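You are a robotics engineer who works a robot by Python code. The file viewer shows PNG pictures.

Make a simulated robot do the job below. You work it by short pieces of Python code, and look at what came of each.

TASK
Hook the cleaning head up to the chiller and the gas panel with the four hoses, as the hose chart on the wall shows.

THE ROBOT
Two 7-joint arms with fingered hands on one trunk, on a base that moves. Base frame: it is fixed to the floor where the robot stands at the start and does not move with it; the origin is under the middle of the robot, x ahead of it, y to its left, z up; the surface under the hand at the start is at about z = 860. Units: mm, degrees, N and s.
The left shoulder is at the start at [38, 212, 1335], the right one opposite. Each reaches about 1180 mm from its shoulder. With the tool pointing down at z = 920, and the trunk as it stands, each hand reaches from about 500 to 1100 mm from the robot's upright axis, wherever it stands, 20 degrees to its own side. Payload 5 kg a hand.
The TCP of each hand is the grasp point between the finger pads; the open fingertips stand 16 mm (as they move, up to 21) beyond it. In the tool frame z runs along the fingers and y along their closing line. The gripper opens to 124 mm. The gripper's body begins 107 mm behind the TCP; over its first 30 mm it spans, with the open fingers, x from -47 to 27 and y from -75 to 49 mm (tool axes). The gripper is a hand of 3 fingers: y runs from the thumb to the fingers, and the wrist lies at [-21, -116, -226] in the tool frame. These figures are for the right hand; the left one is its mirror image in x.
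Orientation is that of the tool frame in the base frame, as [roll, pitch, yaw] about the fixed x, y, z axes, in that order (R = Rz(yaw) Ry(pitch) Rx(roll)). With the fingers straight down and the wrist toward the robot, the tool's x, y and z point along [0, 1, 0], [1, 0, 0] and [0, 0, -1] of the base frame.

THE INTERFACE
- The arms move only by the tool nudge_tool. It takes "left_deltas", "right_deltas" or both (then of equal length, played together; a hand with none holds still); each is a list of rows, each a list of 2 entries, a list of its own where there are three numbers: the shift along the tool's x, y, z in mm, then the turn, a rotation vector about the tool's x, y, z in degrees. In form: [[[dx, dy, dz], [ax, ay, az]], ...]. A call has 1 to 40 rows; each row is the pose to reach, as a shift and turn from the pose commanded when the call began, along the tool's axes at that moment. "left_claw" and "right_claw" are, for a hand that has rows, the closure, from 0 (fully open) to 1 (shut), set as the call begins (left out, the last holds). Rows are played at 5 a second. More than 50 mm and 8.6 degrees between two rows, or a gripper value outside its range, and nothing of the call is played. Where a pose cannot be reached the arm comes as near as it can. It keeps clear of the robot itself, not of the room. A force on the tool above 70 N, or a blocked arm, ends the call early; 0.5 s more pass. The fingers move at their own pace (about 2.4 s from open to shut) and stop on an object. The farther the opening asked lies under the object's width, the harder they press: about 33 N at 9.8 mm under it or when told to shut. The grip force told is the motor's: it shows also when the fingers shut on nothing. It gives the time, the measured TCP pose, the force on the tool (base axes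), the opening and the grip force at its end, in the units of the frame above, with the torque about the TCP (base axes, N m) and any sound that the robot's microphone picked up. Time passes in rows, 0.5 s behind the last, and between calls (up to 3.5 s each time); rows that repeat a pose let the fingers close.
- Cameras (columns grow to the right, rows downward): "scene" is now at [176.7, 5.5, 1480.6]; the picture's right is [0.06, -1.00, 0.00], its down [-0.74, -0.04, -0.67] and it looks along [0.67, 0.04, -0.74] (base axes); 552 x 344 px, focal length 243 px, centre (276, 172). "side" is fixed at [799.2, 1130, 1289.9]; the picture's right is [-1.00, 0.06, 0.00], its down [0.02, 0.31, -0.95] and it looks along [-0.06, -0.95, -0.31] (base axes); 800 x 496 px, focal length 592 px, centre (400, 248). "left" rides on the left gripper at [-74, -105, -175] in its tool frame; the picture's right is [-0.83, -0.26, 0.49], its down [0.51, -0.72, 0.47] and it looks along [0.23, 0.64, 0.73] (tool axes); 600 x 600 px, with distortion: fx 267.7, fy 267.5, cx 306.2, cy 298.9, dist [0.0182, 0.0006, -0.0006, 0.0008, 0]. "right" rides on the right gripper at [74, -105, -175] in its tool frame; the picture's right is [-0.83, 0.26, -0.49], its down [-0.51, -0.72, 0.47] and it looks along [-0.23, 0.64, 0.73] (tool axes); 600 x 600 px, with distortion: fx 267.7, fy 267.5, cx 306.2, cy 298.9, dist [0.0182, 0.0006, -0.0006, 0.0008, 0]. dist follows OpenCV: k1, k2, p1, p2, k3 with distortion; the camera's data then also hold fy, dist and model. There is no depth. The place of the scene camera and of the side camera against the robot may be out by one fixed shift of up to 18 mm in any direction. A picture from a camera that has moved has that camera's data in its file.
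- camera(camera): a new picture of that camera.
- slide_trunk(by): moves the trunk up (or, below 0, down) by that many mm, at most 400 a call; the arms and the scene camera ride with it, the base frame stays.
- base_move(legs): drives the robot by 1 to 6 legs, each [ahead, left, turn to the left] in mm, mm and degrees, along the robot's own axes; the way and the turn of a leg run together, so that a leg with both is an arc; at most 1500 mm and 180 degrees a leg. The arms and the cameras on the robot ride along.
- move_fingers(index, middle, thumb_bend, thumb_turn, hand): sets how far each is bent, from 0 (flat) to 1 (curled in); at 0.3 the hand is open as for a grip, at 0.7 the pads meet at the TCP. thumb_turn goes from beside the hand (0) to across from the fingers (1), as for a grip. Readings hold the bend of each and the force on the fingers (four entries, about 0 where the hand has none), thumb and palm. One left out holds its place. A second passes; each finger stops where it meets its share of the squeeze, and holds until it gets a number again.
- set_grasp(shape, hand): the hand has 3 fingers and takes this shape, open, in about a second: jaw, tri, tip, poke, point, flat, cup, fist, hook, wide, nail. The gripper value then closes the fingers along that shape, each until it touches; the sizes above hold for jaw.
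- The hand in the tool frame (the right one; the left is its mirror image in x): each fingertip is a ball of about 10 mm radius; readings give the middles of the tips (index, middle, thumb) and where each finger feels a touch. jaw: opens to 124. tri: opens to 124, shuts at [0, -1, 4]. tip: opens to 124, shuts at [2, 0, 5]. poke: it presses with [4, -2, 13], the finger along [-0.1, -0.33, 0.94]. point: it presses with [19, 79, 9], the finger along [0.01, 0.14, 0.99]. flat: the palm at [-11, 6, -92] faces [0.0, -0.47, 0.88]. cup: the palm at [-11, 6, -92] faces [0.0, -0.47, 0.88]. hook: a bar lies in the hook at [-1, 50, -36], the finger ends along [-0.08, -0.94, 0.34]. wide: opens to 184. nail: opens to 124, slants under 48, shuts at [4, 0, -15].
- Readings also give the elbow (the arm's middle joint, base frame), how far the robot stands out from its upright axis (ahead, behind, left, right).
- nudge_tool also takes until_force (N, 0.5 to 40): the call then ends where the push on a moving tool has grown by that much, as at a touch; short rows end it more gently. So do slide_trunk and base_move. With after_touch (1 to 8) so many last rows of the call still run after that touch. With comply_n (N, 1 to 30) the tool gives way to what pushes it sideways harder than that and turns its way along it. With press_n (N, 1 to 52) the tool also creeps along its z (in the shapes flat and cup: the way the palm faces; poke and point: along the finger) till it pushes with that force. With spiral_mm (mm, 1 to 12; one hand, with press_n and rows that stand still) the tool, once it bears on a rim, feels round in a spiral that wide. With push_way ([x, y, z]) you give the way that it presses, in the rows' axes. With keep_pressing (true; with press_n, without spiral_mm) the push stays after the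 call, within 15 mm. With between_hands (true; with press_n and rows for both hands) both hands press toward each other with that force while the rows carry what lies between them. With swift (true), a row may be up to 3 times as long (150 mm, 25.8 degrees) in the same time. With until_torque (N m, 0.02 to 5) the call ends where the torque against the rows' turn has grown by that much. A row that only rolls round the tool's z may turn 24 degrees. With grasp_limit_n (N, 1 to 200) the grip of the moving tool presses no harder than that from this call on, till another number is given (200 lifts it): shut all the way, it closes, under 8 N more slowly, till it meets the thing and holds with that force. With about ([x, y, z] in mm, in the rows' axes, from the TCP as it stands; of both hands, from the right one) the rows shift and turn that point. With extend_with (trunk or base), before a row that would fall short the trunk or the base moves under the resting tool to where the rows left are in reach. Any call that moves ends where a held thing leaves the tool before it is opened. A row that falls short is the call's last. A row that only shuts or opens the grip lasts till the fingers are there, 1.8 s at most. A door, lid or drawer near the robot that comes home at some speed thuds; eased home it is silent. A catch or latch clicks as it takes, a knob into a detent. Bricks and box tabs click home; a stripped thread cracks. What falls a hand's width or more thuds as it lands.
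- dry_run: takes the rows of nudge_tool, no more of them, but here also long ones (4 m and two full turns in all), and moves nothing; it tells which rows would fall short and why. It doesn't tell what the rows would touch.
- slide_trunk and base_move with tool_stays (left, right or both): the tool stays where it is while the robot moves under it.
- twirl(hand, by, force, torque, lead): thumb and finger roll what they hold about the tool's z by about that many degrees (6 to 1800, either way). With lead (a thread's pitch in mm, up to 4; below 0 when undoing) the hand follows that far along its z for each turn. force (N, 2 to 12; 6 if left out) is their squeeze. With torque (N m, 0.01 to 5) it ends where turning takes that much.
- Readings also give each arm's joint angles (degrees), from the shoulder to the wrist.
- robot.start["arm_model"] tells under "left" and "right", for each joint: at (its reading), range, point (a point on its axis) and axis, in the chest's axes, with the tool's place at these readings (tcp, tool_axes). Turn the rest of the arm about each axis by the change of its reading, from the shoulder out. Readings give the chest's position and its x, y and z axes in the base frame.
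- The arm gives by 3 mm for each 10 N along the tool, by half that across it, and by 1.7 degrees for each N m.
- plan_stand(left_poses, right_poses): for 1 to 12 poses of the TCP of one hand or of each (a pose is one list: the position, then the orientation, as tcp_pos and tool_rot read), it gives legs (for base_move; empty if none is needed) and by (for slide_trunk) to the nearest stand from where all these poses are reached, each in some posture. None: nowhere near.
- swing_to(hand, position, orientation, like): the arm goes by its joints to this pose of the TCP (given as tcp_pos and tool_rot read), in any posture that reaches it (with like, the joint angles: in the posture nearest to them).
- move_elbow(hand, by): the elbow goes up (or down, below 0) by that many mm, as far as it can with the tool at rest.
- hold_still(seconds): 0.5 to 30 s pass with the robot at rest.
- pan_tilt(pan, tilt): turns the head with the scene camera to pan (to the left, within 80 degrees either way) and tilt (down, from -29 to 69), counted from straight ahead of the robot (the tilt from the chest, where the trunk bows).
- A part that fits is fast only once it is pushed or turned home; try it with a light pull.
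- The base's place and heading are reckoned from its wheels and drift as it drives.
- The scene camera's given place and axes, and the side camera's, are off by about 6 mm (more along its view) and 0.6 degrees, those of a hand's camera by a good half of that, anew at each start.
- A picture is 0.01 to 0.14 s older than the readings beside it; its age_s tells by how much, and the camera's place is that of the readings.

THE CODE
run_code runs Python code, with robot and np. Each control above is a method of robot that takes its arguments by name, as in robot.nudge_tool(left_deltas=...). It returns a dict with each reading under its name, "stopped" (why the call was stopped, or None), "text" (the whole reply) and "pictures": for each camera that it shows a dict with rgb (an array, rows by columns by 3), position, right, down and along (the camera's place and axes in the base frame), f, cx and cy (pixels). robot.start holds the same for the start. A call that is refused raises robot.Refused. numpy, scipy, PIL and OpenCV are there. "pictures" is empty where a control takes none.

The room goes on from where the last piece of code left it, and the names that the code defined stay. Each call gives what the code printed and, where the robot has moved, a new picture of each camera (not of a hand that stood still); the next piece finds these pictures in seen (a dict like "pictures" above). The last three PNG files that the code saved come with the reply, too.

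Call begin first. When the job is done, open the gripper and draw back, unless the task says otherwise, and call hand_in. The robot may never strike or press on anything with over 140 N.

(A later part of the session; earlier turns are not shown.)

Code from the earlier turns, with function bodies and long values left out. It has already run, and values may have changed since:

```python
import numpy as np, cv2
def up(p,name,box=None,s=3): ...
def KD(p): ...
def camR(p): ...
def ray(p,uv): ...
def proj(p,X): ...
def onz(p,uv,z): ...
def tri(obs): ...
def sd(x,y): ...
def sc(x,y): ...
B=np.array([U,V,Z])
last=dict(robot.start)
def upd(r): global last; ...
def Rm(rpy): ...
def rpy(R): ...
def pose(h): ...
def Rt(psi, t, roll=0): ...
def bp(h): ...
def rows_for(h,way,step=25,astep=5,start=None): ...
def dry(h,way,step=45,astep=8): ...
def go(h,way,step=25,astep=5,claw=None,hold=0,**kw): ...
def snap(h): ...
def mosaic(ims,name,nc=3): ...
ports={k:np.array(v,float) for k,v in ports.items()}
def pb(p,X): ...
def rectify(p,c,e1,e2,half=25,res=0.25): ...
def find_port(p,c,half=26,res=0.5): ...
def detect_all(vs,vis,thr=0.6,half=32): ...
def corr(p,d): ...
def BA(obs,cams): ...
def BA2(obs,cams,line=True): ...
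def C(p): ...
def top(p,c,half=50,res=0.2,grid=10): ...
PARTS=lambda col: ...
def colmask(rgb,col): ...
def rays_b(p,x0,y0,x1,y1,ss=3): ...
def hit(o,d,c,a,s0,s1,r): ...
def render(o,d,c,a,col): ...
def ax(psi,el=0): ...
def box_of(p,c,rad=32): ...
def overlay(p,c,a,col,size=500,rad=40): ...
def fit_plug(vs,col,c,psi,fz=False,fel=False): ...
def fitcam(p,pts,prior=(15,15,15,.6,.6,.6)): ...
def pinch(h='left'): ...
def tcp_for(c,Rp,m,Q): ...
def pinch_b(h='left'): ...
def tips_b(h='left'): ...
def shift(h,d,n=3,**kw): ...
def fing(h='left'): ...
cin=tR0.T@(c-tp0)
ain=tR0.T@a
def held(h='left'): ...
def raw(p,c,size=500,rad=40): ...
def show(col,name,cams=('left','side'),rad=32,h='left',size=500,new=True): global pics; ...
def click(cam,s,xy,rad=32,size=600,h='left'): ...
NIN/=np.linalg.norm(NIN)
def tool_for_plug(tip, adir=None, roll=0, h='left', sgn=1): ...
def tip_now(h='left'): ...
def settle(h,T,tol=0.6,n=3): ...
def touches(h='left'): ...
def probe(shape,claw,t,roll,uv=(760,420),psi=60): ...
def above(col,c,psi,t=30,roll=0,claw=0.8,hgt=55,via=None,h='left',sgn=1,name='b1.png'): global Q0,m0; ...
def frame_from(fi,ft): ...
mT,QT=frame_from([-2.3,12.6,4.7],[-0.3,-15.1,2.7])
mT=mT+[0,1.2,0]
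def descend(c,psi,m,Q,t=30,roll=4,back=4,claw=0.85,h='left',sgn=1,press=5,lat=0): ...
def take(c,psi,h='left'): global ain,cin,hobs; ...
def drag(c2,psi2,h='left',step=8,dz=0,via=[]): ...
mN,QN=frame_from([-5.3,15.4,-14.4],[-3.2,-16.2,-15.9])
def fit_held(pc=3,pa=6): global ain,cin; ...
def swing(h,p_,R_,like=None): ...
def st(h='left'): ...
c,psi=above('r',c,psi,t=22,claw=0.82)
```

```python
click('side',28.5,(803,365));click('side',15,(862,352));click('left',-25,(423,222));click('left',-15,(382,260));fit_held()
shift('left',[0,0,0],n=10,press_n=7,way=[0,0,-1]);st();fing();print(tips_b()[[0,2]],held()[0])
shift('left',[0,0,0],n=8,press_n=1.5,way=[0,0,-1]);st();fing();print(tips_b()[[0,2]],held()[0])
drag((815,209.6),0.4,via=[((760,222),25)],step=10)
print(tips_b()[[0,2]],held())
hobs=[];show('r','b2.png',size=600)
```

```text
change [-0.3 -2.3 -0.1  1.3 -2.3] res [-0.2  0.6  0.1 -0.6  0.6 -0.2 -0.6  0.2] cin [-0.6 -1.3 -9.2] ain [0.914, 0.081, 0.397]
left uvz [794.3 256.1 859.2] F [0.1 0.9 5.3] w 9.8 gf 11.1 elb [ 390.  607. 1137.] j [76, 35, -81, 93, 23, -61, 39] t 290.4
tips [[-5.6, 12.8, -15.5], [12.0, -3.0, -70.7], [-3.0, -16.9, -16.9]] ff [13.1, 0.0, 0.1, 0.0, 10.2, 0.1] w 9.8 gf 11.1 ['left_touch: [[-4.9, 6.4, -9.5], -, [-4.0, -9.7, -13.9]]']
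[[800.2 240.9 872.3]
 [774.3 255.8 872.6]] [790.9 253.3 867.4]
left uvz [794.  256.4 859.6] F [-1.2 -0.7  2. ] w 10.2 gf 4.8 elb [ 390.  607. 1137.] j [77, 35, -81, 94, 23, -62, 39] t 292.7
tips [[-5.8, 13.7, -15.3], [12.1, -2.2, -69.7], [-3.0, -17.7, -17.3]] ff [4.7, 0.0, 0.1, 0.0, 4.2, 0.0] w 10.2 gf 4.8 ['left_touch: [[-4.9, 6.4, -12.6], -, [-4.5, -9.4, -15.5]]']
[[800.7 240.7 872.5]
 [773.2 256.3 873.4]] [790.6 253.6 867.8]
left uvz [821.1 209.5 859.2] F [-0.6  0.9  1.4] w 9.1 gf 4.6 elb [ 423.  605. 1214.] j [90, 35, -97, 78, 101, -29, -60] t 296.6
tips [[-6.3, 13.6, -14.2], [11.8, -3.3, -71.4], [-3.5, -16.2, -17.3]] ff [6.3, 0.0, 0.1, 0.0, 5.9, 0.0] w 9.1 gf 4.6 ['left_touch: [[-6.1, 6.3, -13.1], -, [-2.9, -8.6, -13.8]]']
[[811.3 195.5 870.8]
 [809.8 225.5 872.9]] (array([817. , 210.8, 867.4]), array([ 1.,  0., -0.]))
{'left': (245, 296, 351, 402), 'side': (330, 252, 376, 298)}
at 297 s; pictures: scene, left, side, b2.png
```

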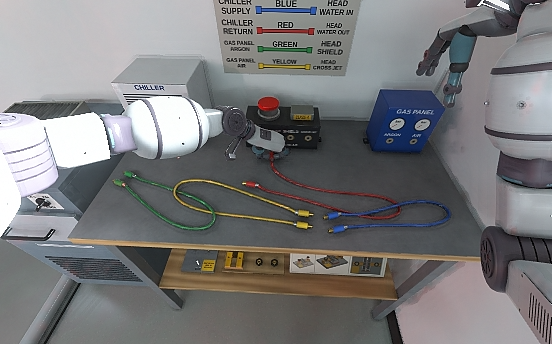

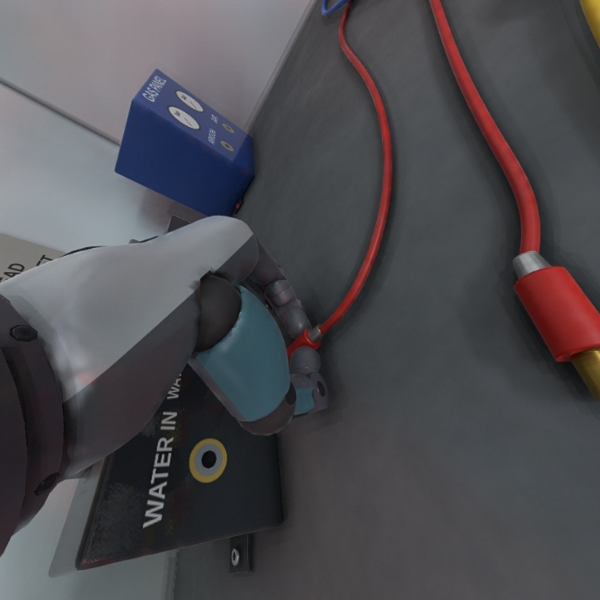

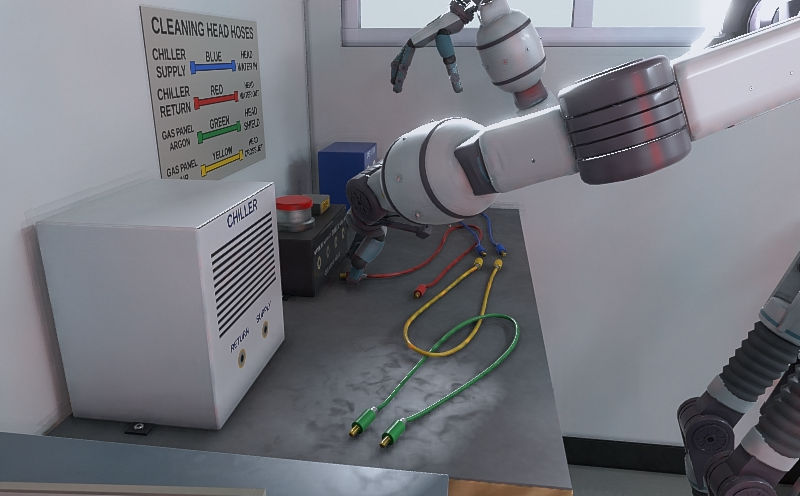

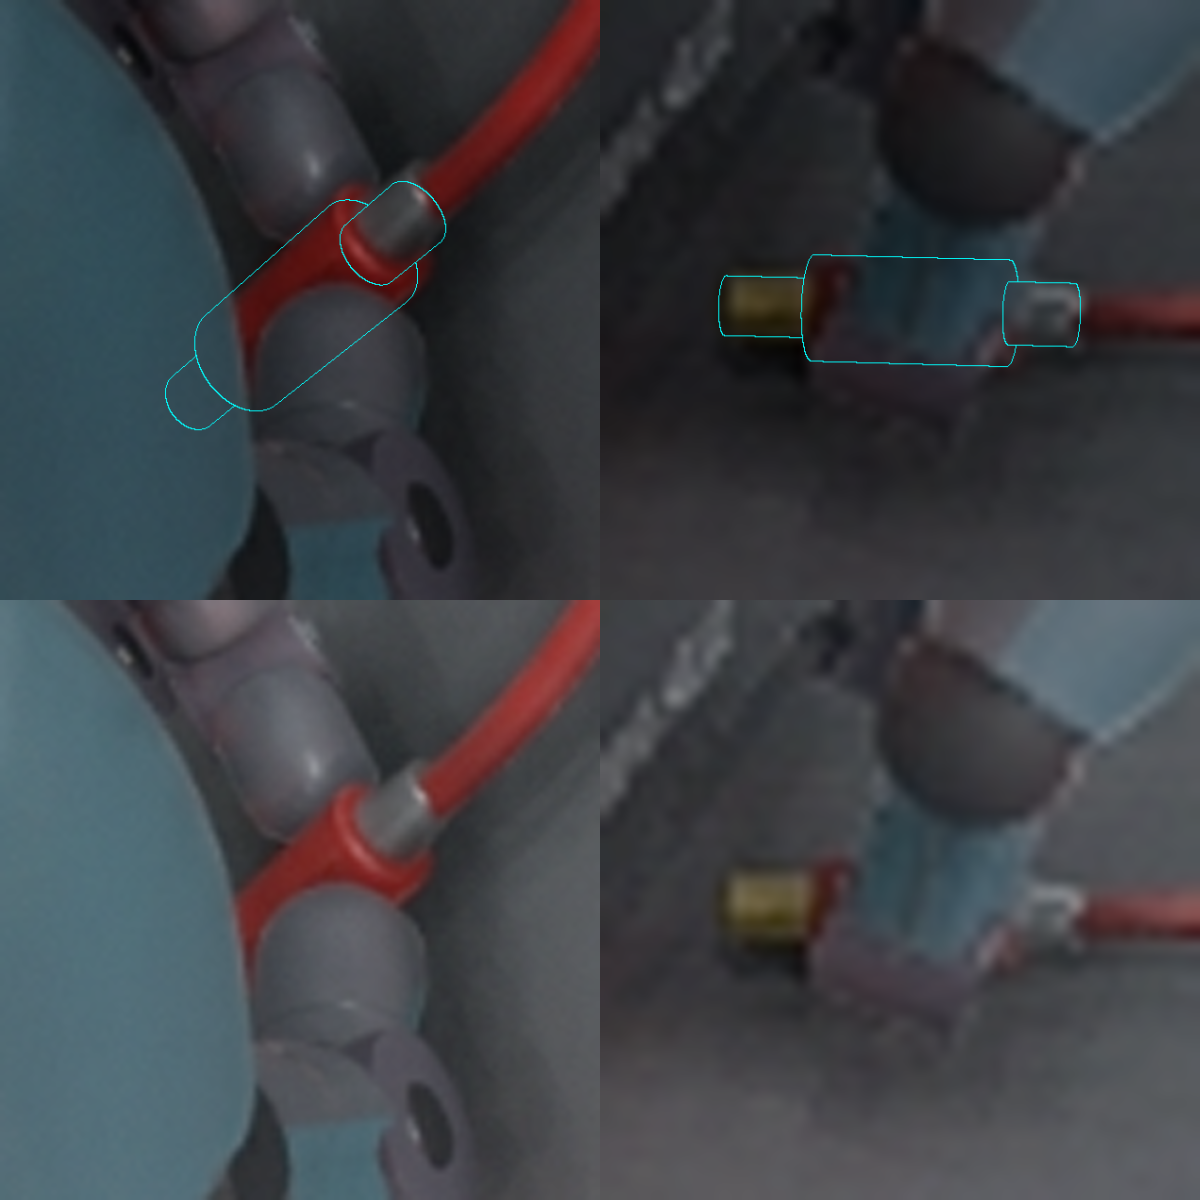

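```python
click('side',28.5,(725,305));click('side',-25,(1078,314));click('left',-25,(421,199));click('left',-15,(381,243));fit_held()
print(held())
upd(robot.move_elbow(hand='left',by=-60));st();fing()
T=tool_for_plug(ports['wout']-7*NIN)
T1=tool_for_plug(ports['wout']-14*NIN+[0,0,-12])
go('left',[T1,T],step=18,astep=4,hold=1);st();fing()
print(tip_now()[0]-ports['wout'])
hobs=[];show('r','b2.png',size=600)
```

```text
change [-1.   0.1  0.3 -1.6  3.8] res [ 0.2  0.3  0.2  0.3  0.5  0.1 -0.8 -0.1] cin [-1.6 -1.1 -8.8] ain [0.928, 0.016, 0.373]
(array([816.2, 210.6, 866.7]), array([1. , 0.1, 0. ]))
left uvz [821.1 209.8 859.1] F [-0.2 -0.5  1.9] w 10.2 gf 5.6 elb [ 403.  601. 1153.] j [79, 35, -79, 78, 89, -38, -59] t 297.6
tips [[-5.9, 13.7, -15.1], [12.3, -2.9, -70.5], [-3.5, -16.2, -17.3]] ff [4.7, 0.0, 0.1, 0.1, 4.5, 0.0] w 10.2 gf 5.6 ['left_touch: [[-5.6, 6.4, -14.1], -, [-1.9, -8.9, -13.0]]']
left uvz [835.2 205.5 904. ] F [-0.3 -0.7 -0.2] w 9.9 gf 5.3 elb [ 421.  591. 1180.] j [83, 33, -78, 76, 91, -45, -63] t 299.1
tips [[-5.5, 13.7, -14.0], [12.3, -2.9, -70.5], [-3.2, -17.6, -17.3]] ff [4.0, 0.0, 0.0, 0.1, 3.3, 0.1] w 9.9 gf 5.3 ['left_touch: [[-6.3, 6.0, -13.1], -, [-0.9, -9.1, -11.0]]']
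[-8.4 -2.9 -2.3]
{'left': (248, 291, 354, 397), 'side': (323, 229, 369, 275)}
at 299 s; pictures: scene, left, side, b2.png
```

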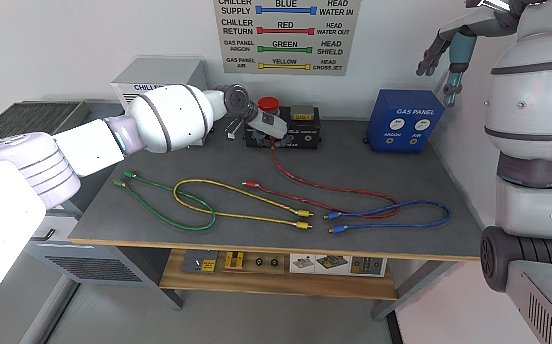

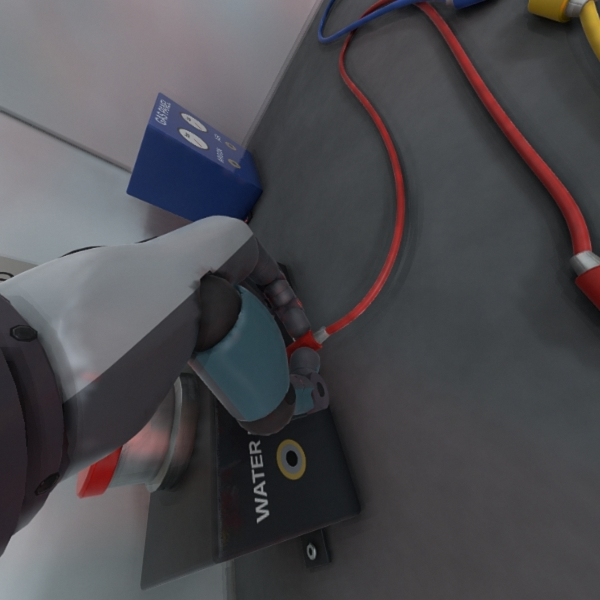

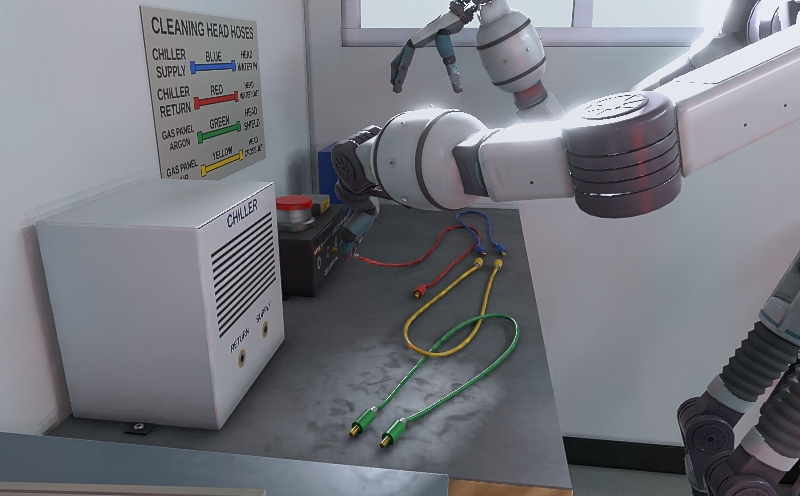

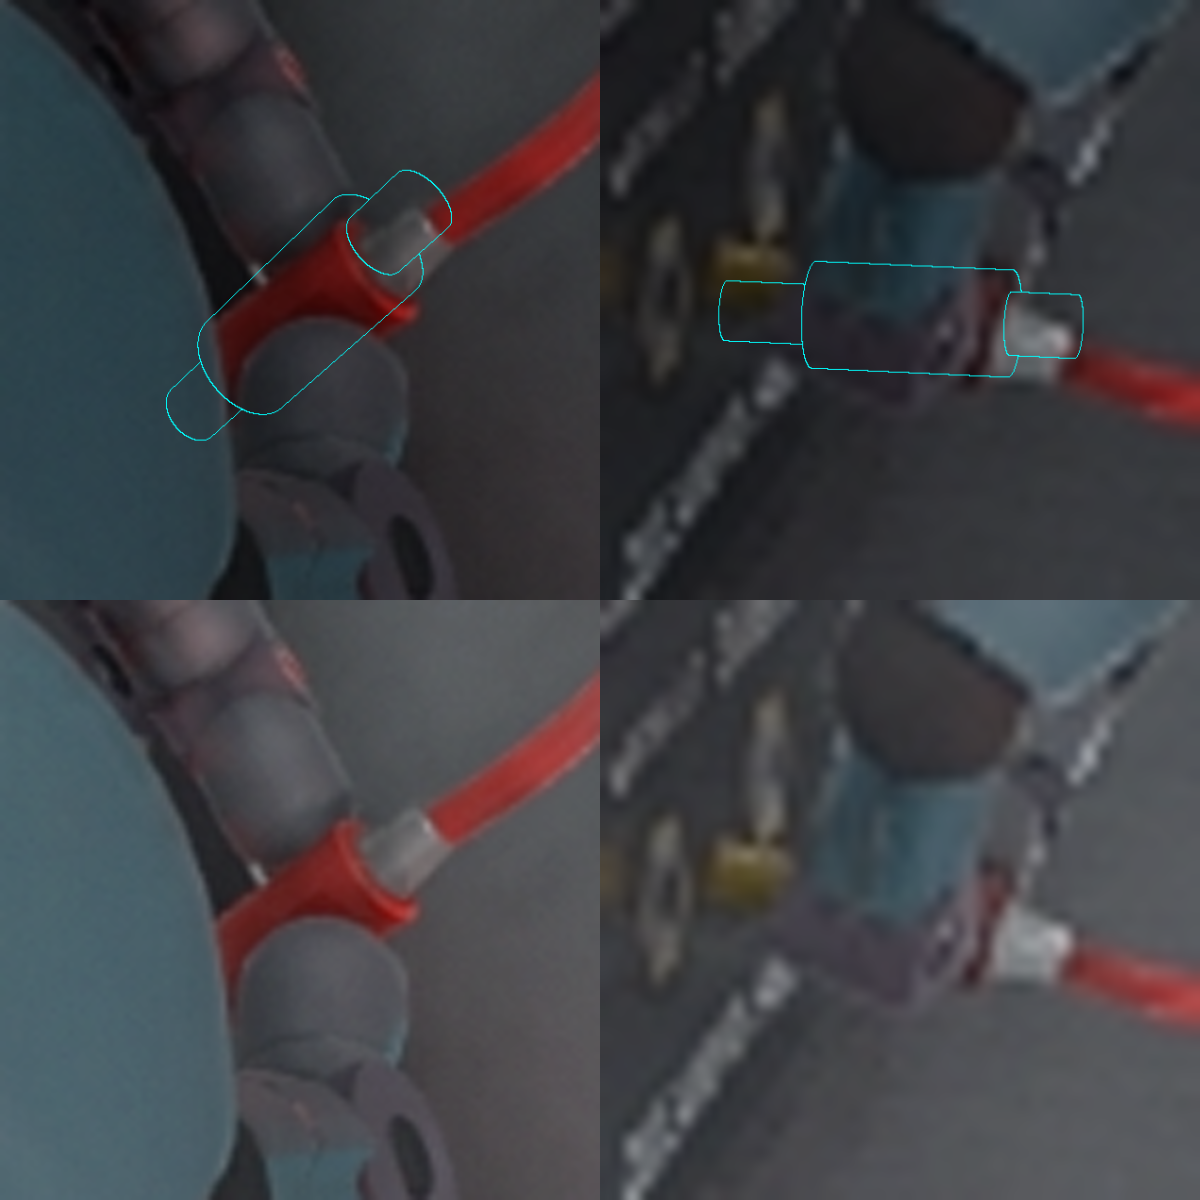

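```python
click('side',28.5,(715,267));click('side',-25,(1068,355));click('left',-25,(432,233));click('left',-15,(381,272));fit_held(2,20)
print(tip_now()[0]-ports['wout'],held()[1].round(3).tolist())
def tip_to(off,port,h='left',n=1,**kw):
    d=ports[port]+np.array(off,float)-tip_now(h)[0];r=shift(h,d,n=n,**kw);print('tip',tip_now(h)[0]-ports[port],'F',B@np.array(last[h+'_contact_force']),last[h+'_finger forces'],last['clock']);return r
tip_to([-3,0,-0.5],'wout',n=2)
if np.linalg.norm((tip_now()[0]-ports['wout']-[0,0,-0.5])[1:])>0.8: tip_to([-2.5,0,-0.5],'wout',n=1)
tip_to([5,0,0],'wout',n=0,step=1.5,until_force=2.0);fing()
hobs=[];show('r','b2.png',size=600)
```

```text
change [  2.   -2.5  -1.1 -10.1  -2.4] res [ 0.1  0.3 -0.6 -0.4  0.7  0.  -0.5 -0.2] cin [ 0.3 -3.6 -9.9] ain [0.977, 0.057, 0.206]
[-7.5 -1.6  4.3] [0.984, -0.036, 0.175]
tip [-3.5 -0.7  2. ] F [ 0.2 -0.1  0.3] [3.1, 0.1, 0.1, 0.0, 2.9, 0.1] 303.6
tip [-0.8  1.2 -1.7] F [ 0.8  0.2 -1.2] [3.0, 0.0, 0.1, 0.1, 2.9, 0.0] 304.2
STOPPED stopped in row 5 (left hand): the force on the tool changed by as much as was asked; the commanded pose now lies on the row's line, as far along as the tool got
tip [ 3.8  0.3 -1.5] F [-1.9 -0.6 -0.1] [4.8, 0.0, 0.0, 0.0, 5.3, 0.0] 306.1
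tips [[-5.4, 11.3, -15.5], [12.3, -2.5, -70.8], [-3.5, -16.2, -17.6]] ff [4.8, 0.0, 0.0, 0.0, 5.3, 0.0] w 7.5 gf 6.8 ['left_touch: [[-6.7, 5.2, -10.4], -, [-0.1, -10.0, -8.1]]']
{'left': (247, 294, 355, 402), 'side': (316, 232, 362, 278)}
at 306 s; pictures: scene, left, side, b2.png
```

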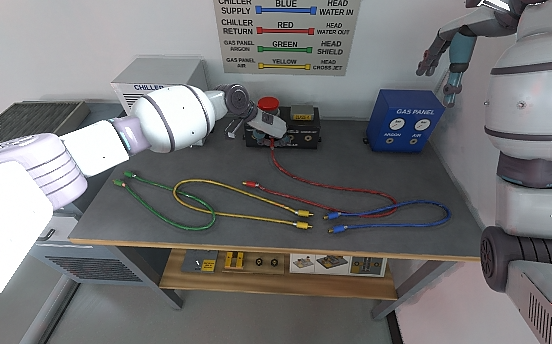

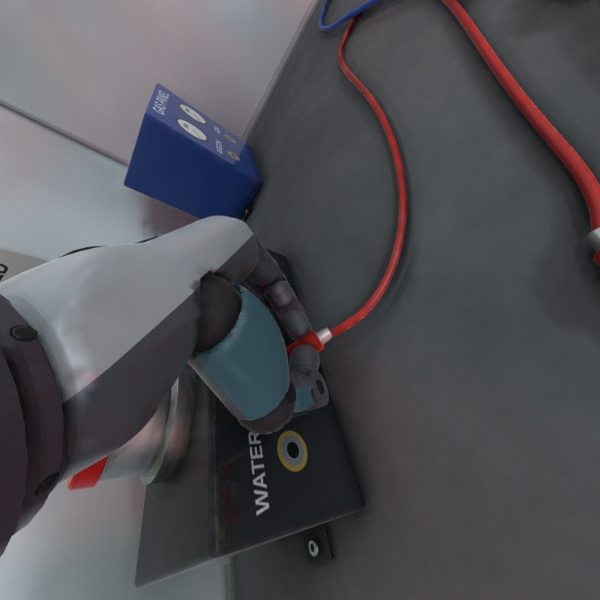

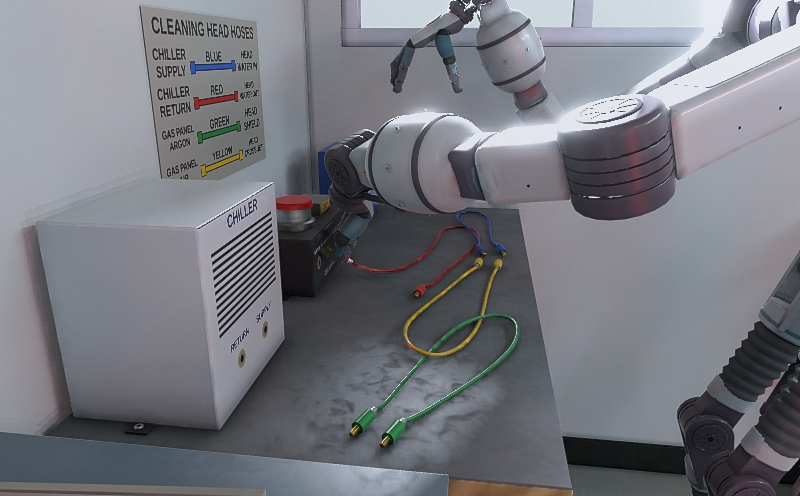

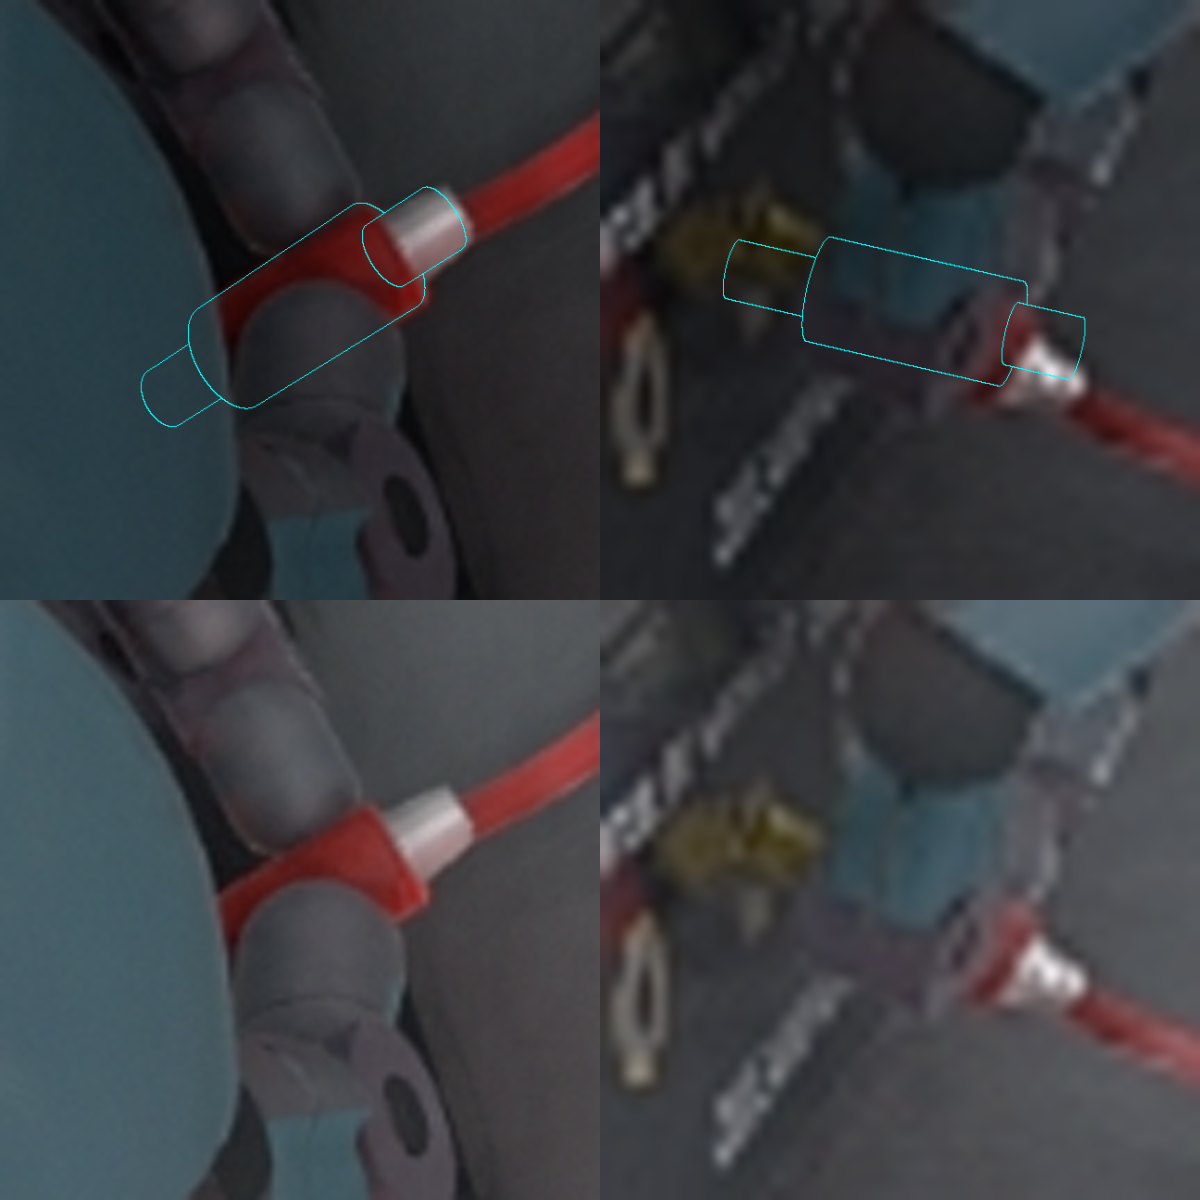

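```python
click('side',28.5,(750,226));click('side',-25,(1075,388));click('left',-25,(459,207));click('left',-15,(402,250));fit_held(2,20)
print(tip_now()[0]-ports['wout'],held()[1].round(3).tolist())
e=tip_now()[0]-ports['wout']
shift('left',[-4,0,0],n=0);tip_to([e[0]-4,0,0.3],'wout',n=1)
if np.linalg.norm((tip_now()[0]-ports['wout']-[0,0,0.3])[1:])>0.9: tip_to([e[0]-4,0,0.3],'wout',n=1)
hobs=[];show('r','b3.png',size=600)
shift('left',[9,0,0.5],n=0,step=1.5,until_force=2.0);print('tip',tip_now()[0]-ports['wout']);st();fing()
hobs=[];show('r','b2.png',size=600)
```

```text
change [ -1.1  -1.5  -0.9 -21.4  15.8] res [-0.   0.2 -0.4 -0.2  0.3  0.1 -0.2 -0.3] cin [ -0.7  -5.1 -10.8] ain [0.97, -0.198, -0.142]
[-1.6  9.   8. ] [0.842, 0.216, 0.495]
tip [-7.4 -0.2 -0.2] F [0.  0.4 0.2] [3.4, 0.1, 0.0, 0.0, 4.3, 0.1] 307.5
{'left': (246, 297, 354, 405), 'side': (321, 235, 367, 281)}
STOPPED stopped in row 6 (left hand): the force on the tool changed by as much as was asked; the commanded pose now lies on the row's line, as far along as the tool got
tip [-2.3 -0.8 -1.3]
left uvz [845.8 197.6 888.9] F [-0.7  0.7 -0.3] w 6.0 gf 5.1 elb [ 427.  575. 1170.] j [82, 31, -78, 72, 91, -45, -65] t 309.3
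tips [[-5.6, 13.0, -13.2], [12.3, -2.5, -70.8], [-4.0, -16.5, -17.7]] ff [4.0, 0.0, 0.0, 0.0, 4.5, 0.0] w 6.0 gf 5.1 ['left_touch: [[-6.8, 4.9, -11.5], -, [0.2, -10.1, -6.9]]']
{'left': (247, 295, 355, 403), 'side': (318, 235, 364, 281)}
at 309 s; pictures: scene, left, side, b3.png, b2.png
```

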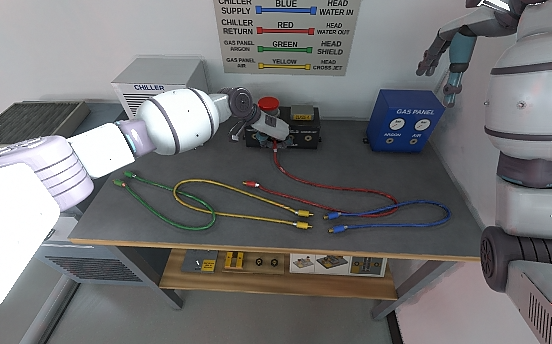

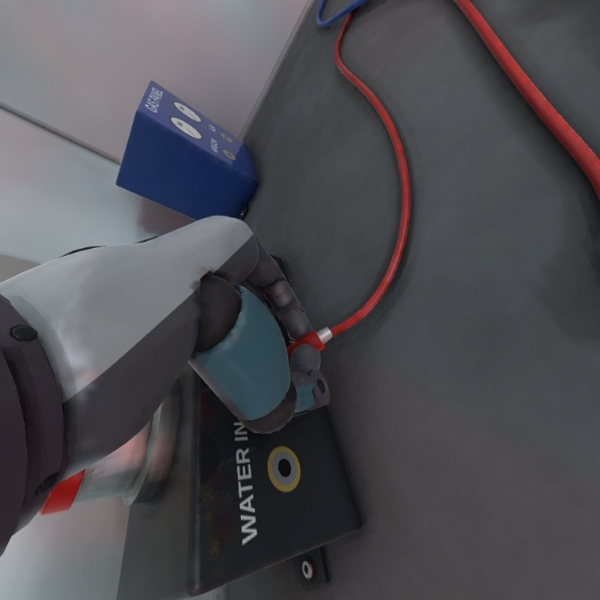

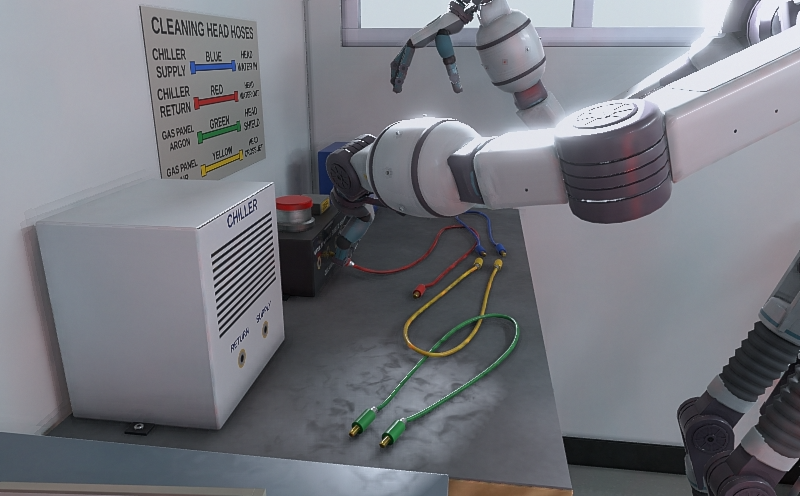

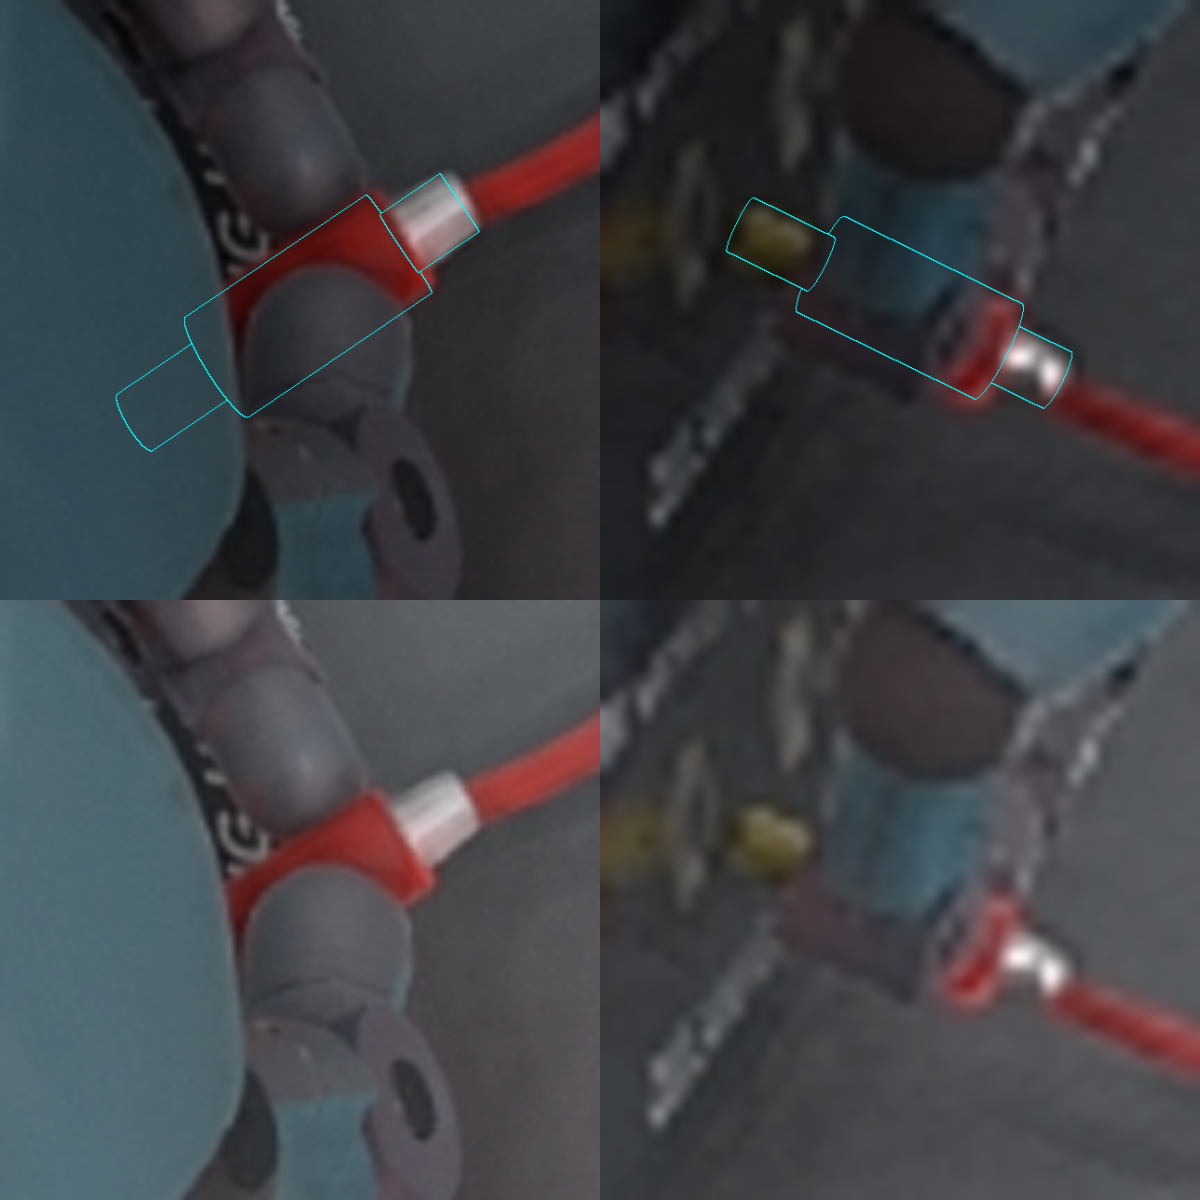

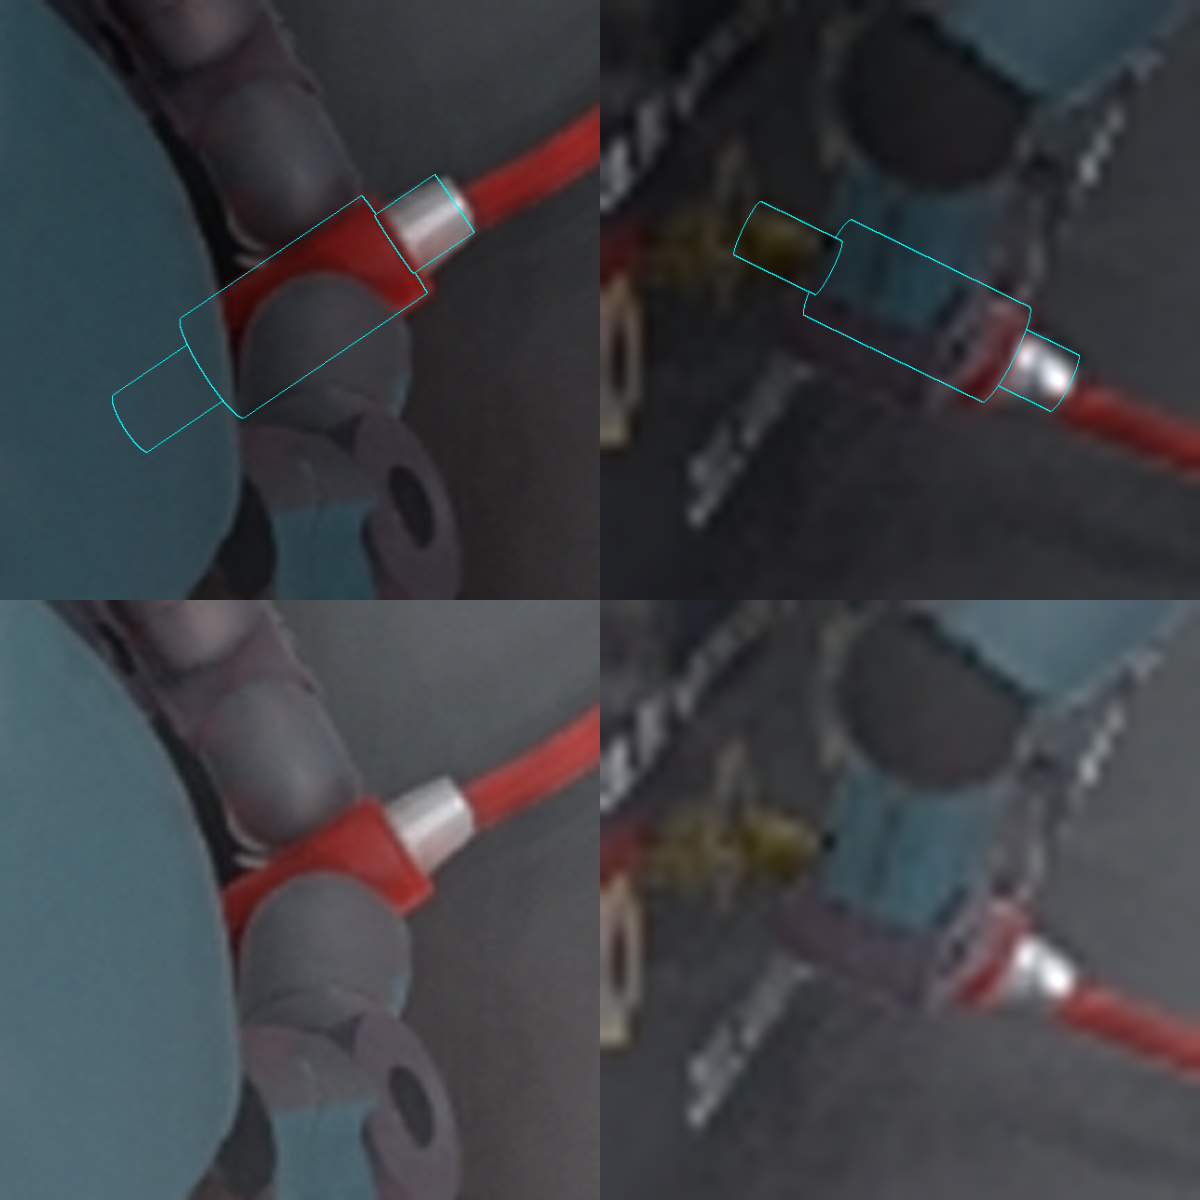

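```python
shift('left',[-18,0,0],n=0);fing()
p_,R_=bp('left');r=go('left',[((p_[0]-22,p_[1]+8,861),None)],step=5,until_force=3);st();fing()
shift('left',[0,0,0],claw=0.8,n=4);shift('left',[-25,15,85],n=0,step=20)
upd(robot.set_grasp(shape='tip',hand='left'));shift('left',[0,0,0],claw=0.84,n=8);fing()
p=snap('left');c,psi,_,rms=fit_plug([p],'r',(800,208,868),10);print(c,psi,rms)
mosaic([overlay(p,c,ax(psi),'r',500,60),top(p,c,50)[:500,:500]],'b1.png',2)
```

```text
tips [[-5.6, 13.0, -13.2], [11.3, -4.5, -68.7], [-2.9, -16.4, -15.9]] ff [2.9, 0.0, 0.0, 0.0, 3.8, 0.1] w 5.9 gf 5.1 ['left_touch: [[-5.9, 5.3, -11.1], -, [0.2, -9.6, -8.0]]']
STOPPED stopped in row 8 (left hand): the force on the tool changed by as much as was asked; the commanded pose now lies on the row's line, as far along as the tool got
left uvz [810.3 204.1 861.4] F [-0.1  0.3  0. ] w 6.4 gf 6.8 elb [ 408.  596. 1154.] j [79, 34, -78, 78, 88, -43, -62] t 312.3
tips [[-5.6, 13.0, -13.2], [12.6, -3.5, -70.7], [-3.4, -16.0, -17.4]] ff [5.9, 0.0, 0.0, 0.1, 6.0, 0.0] w 6.4 gf 6.8 ['left_touch: [[-5.4, 4.8, -12.2], -, [-1.1, -10.6, -10.2]]']
tips [[-1.6, 19.8, 5.2], [12.2, -2.7, -56.4], [0.2, -20.8, 4.2]] ff [0.1, 0.0, 0.0, 0.0, 0.1, 0.0] w 18.9 gf 0.0 []
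[819.7 221.2 868. ] 37.67512903544215 0.2970959519085077
at 321 s; pictures: scene, left, side, b1.png
```

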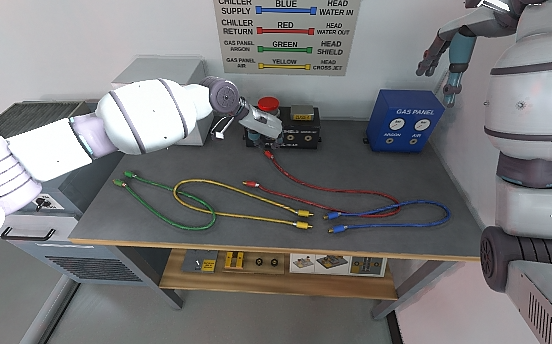

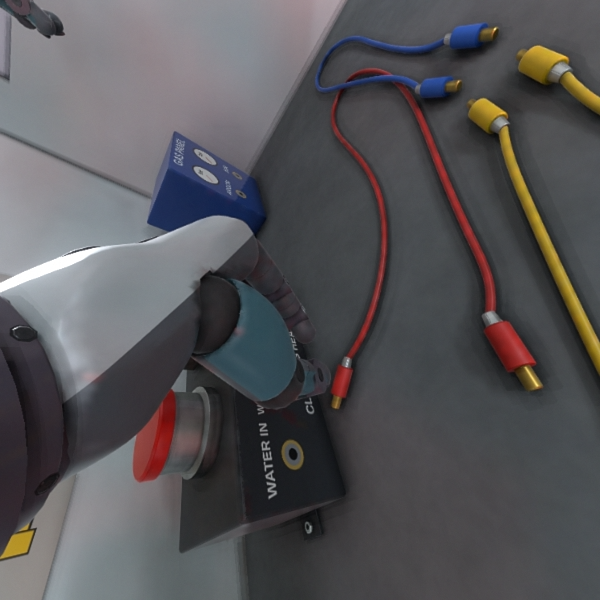

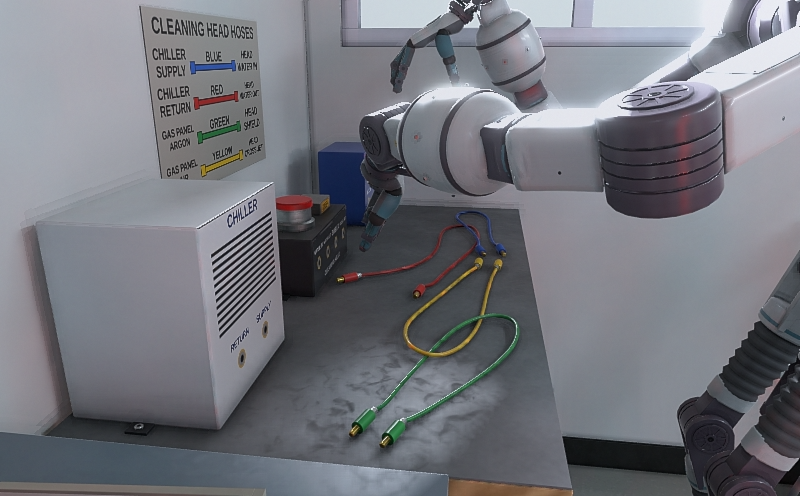

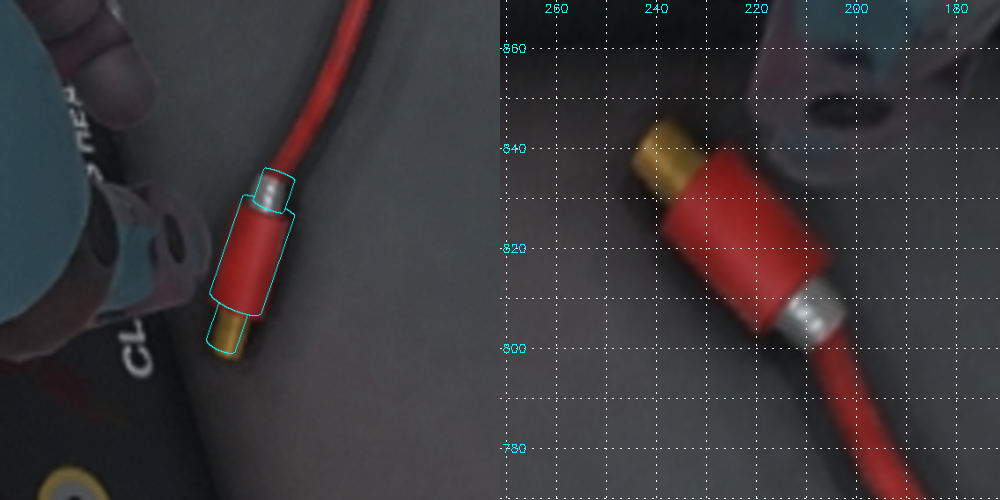

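```python
c,psi=above('r',c,psi,t=28,claw=0.84)
descend(c,psi,mT,QT,t=28,roll=4,back=3,press=2.5,claw=0.84)
shift('left',[0,0,0],n=7,claw=1.0,grasp_limit_n=200);st();fing();print(tips_b()[[0,2]])
take(c,psi)
def wedge(h='left'):
    tc=touches(h);d=np.cross(ain,[0,1,0.]);d/=np.linalg.norm(d)
    if tc[0] is None or tc[2] is None: print('no touch');return
    print('contacts above axis',[(round(float((cin-np.array(tc[i]))@d),1)) for i in(0,2)],'middles',[(round(float((cin-np.array(last[h+'_fingertips'][i]))@d),1)) for i in(0,2)])
wedge()
ims=[overlay(snap('left'),*held(),'r',400,28),overlay(snap('side'),*held(),'r',400,28)]
shift('left',[-10,0,12],step=4);st();fing();wedge()
ims+=[overlay(snap('left'),*held(),'r',400,28),overlay(snap('side'),*held(),'r',400,28)]
upd(robot.hold_still(seconds=4));fing()
ims+=[overlay(snap('left'),*held(),'r',400,28),overlay(snap('side'),*held(),'r',400,28)]
mosaic(ims[::2]+ims[1::2],'b3.png',3)
```

```text
left uvz [819.  216.9 930.7] F [-0.   0.6  0.2] w 19.0 gf 0.0 elb [ 401.  608. 1158.] j [79, 35, -77, 94, 35, -53, 9] t 323.0
plug [823.4 222.6 868. ] 43.1 0.189
err [0.5 0.1 0.1] 0.2
err [ 1.3 -0.9  1.9] 0.17
left uvz [820.6 220.  876.2] F [-0.   0.1  1.6] w 18.5 gf 0.6 elb [ 399.  588. 1131.] j [76, 33, -77, 90, 28, -53, 15] t 330.2
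tips [[-2.3, 17.1, 4.8], [12.5, -5.3, -63.4], [-0.6, -17.9, 3.2]] ff [0.6, 0.0, 0.1, 0.0, 1.2, 0.0] w 18.5 gf 0.6 ['left_touch: [[-5.7, 18.3, 16.3], -, [-4.2, -21.2, 15.0]]']
[[832.9 207.9 871.4]
 [808.8 233.3 872.5]]
left uvz [820.6 219.8 876.5] F [ 0.5 -0.7  2.7] w 12.4 gf 33.0 elb [ 399.  588. 1131.] j [76, 33, -77, 90, 28, -53, 15] t 332.3
tips [[-3.0, 13.4, 3.9], [13.1, -1.9, -70.3], [0.4, -14.2, 1.6]] ff [26.3, 0.0, 0.0, 0.0, 25.8, 0.1] w 12.4 gf 33.0 ['left_touch: [[-3.1, 6.9, 6.1], -, [-0.8, -7.1, 4.9]]']
[[829.6 209.6 872.1]
 [811.5 230.6 874.8]]
cin [-0.4 -0.3  9.4] [0.883, 0.028, 0.469]
contacts above axis [1.6, 3.8] middles [3.6, 7.3]
left uvz [811.8 220.9 890.1] F [ 0.3 -0.5 -0.9] w 12.7 gf 14.3 elb [ 393.  593. 1134.] j [76, 34, -77, 92, 28, -55, 15] t 333.8
tips [[-3.0, 13.4, 3.9], [12.1, -2.3, -72.0], [-1.6, -15.0, 2.7]] ff [9.8, 0.1, 0.0, 0.1, 10.7, 0.0] w 12.7 gf 14.3 ['left_touch: [[-4.2, 6.1, 6.0], -, [-3.1, -7.8, 5.9]]']
contacts above axis [1.2, 1.8] middles [3.6, 5.4]
tips [[-3.0, 13.4, 3.9], [12.1, -2.3, -72.0], [-0.2, -15.1, 2.8]] ff [10.5, 0.0, 0.1, 0.0, 10.8, 0.0] w 12.8 gf 14.4 ['left_touch: [[-3.7, 6.4, 6.6], -, [-2.6, -7.8, 5.6]]']
at 338 s; pictures: scene, left, side, b1.png, b3.png
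```

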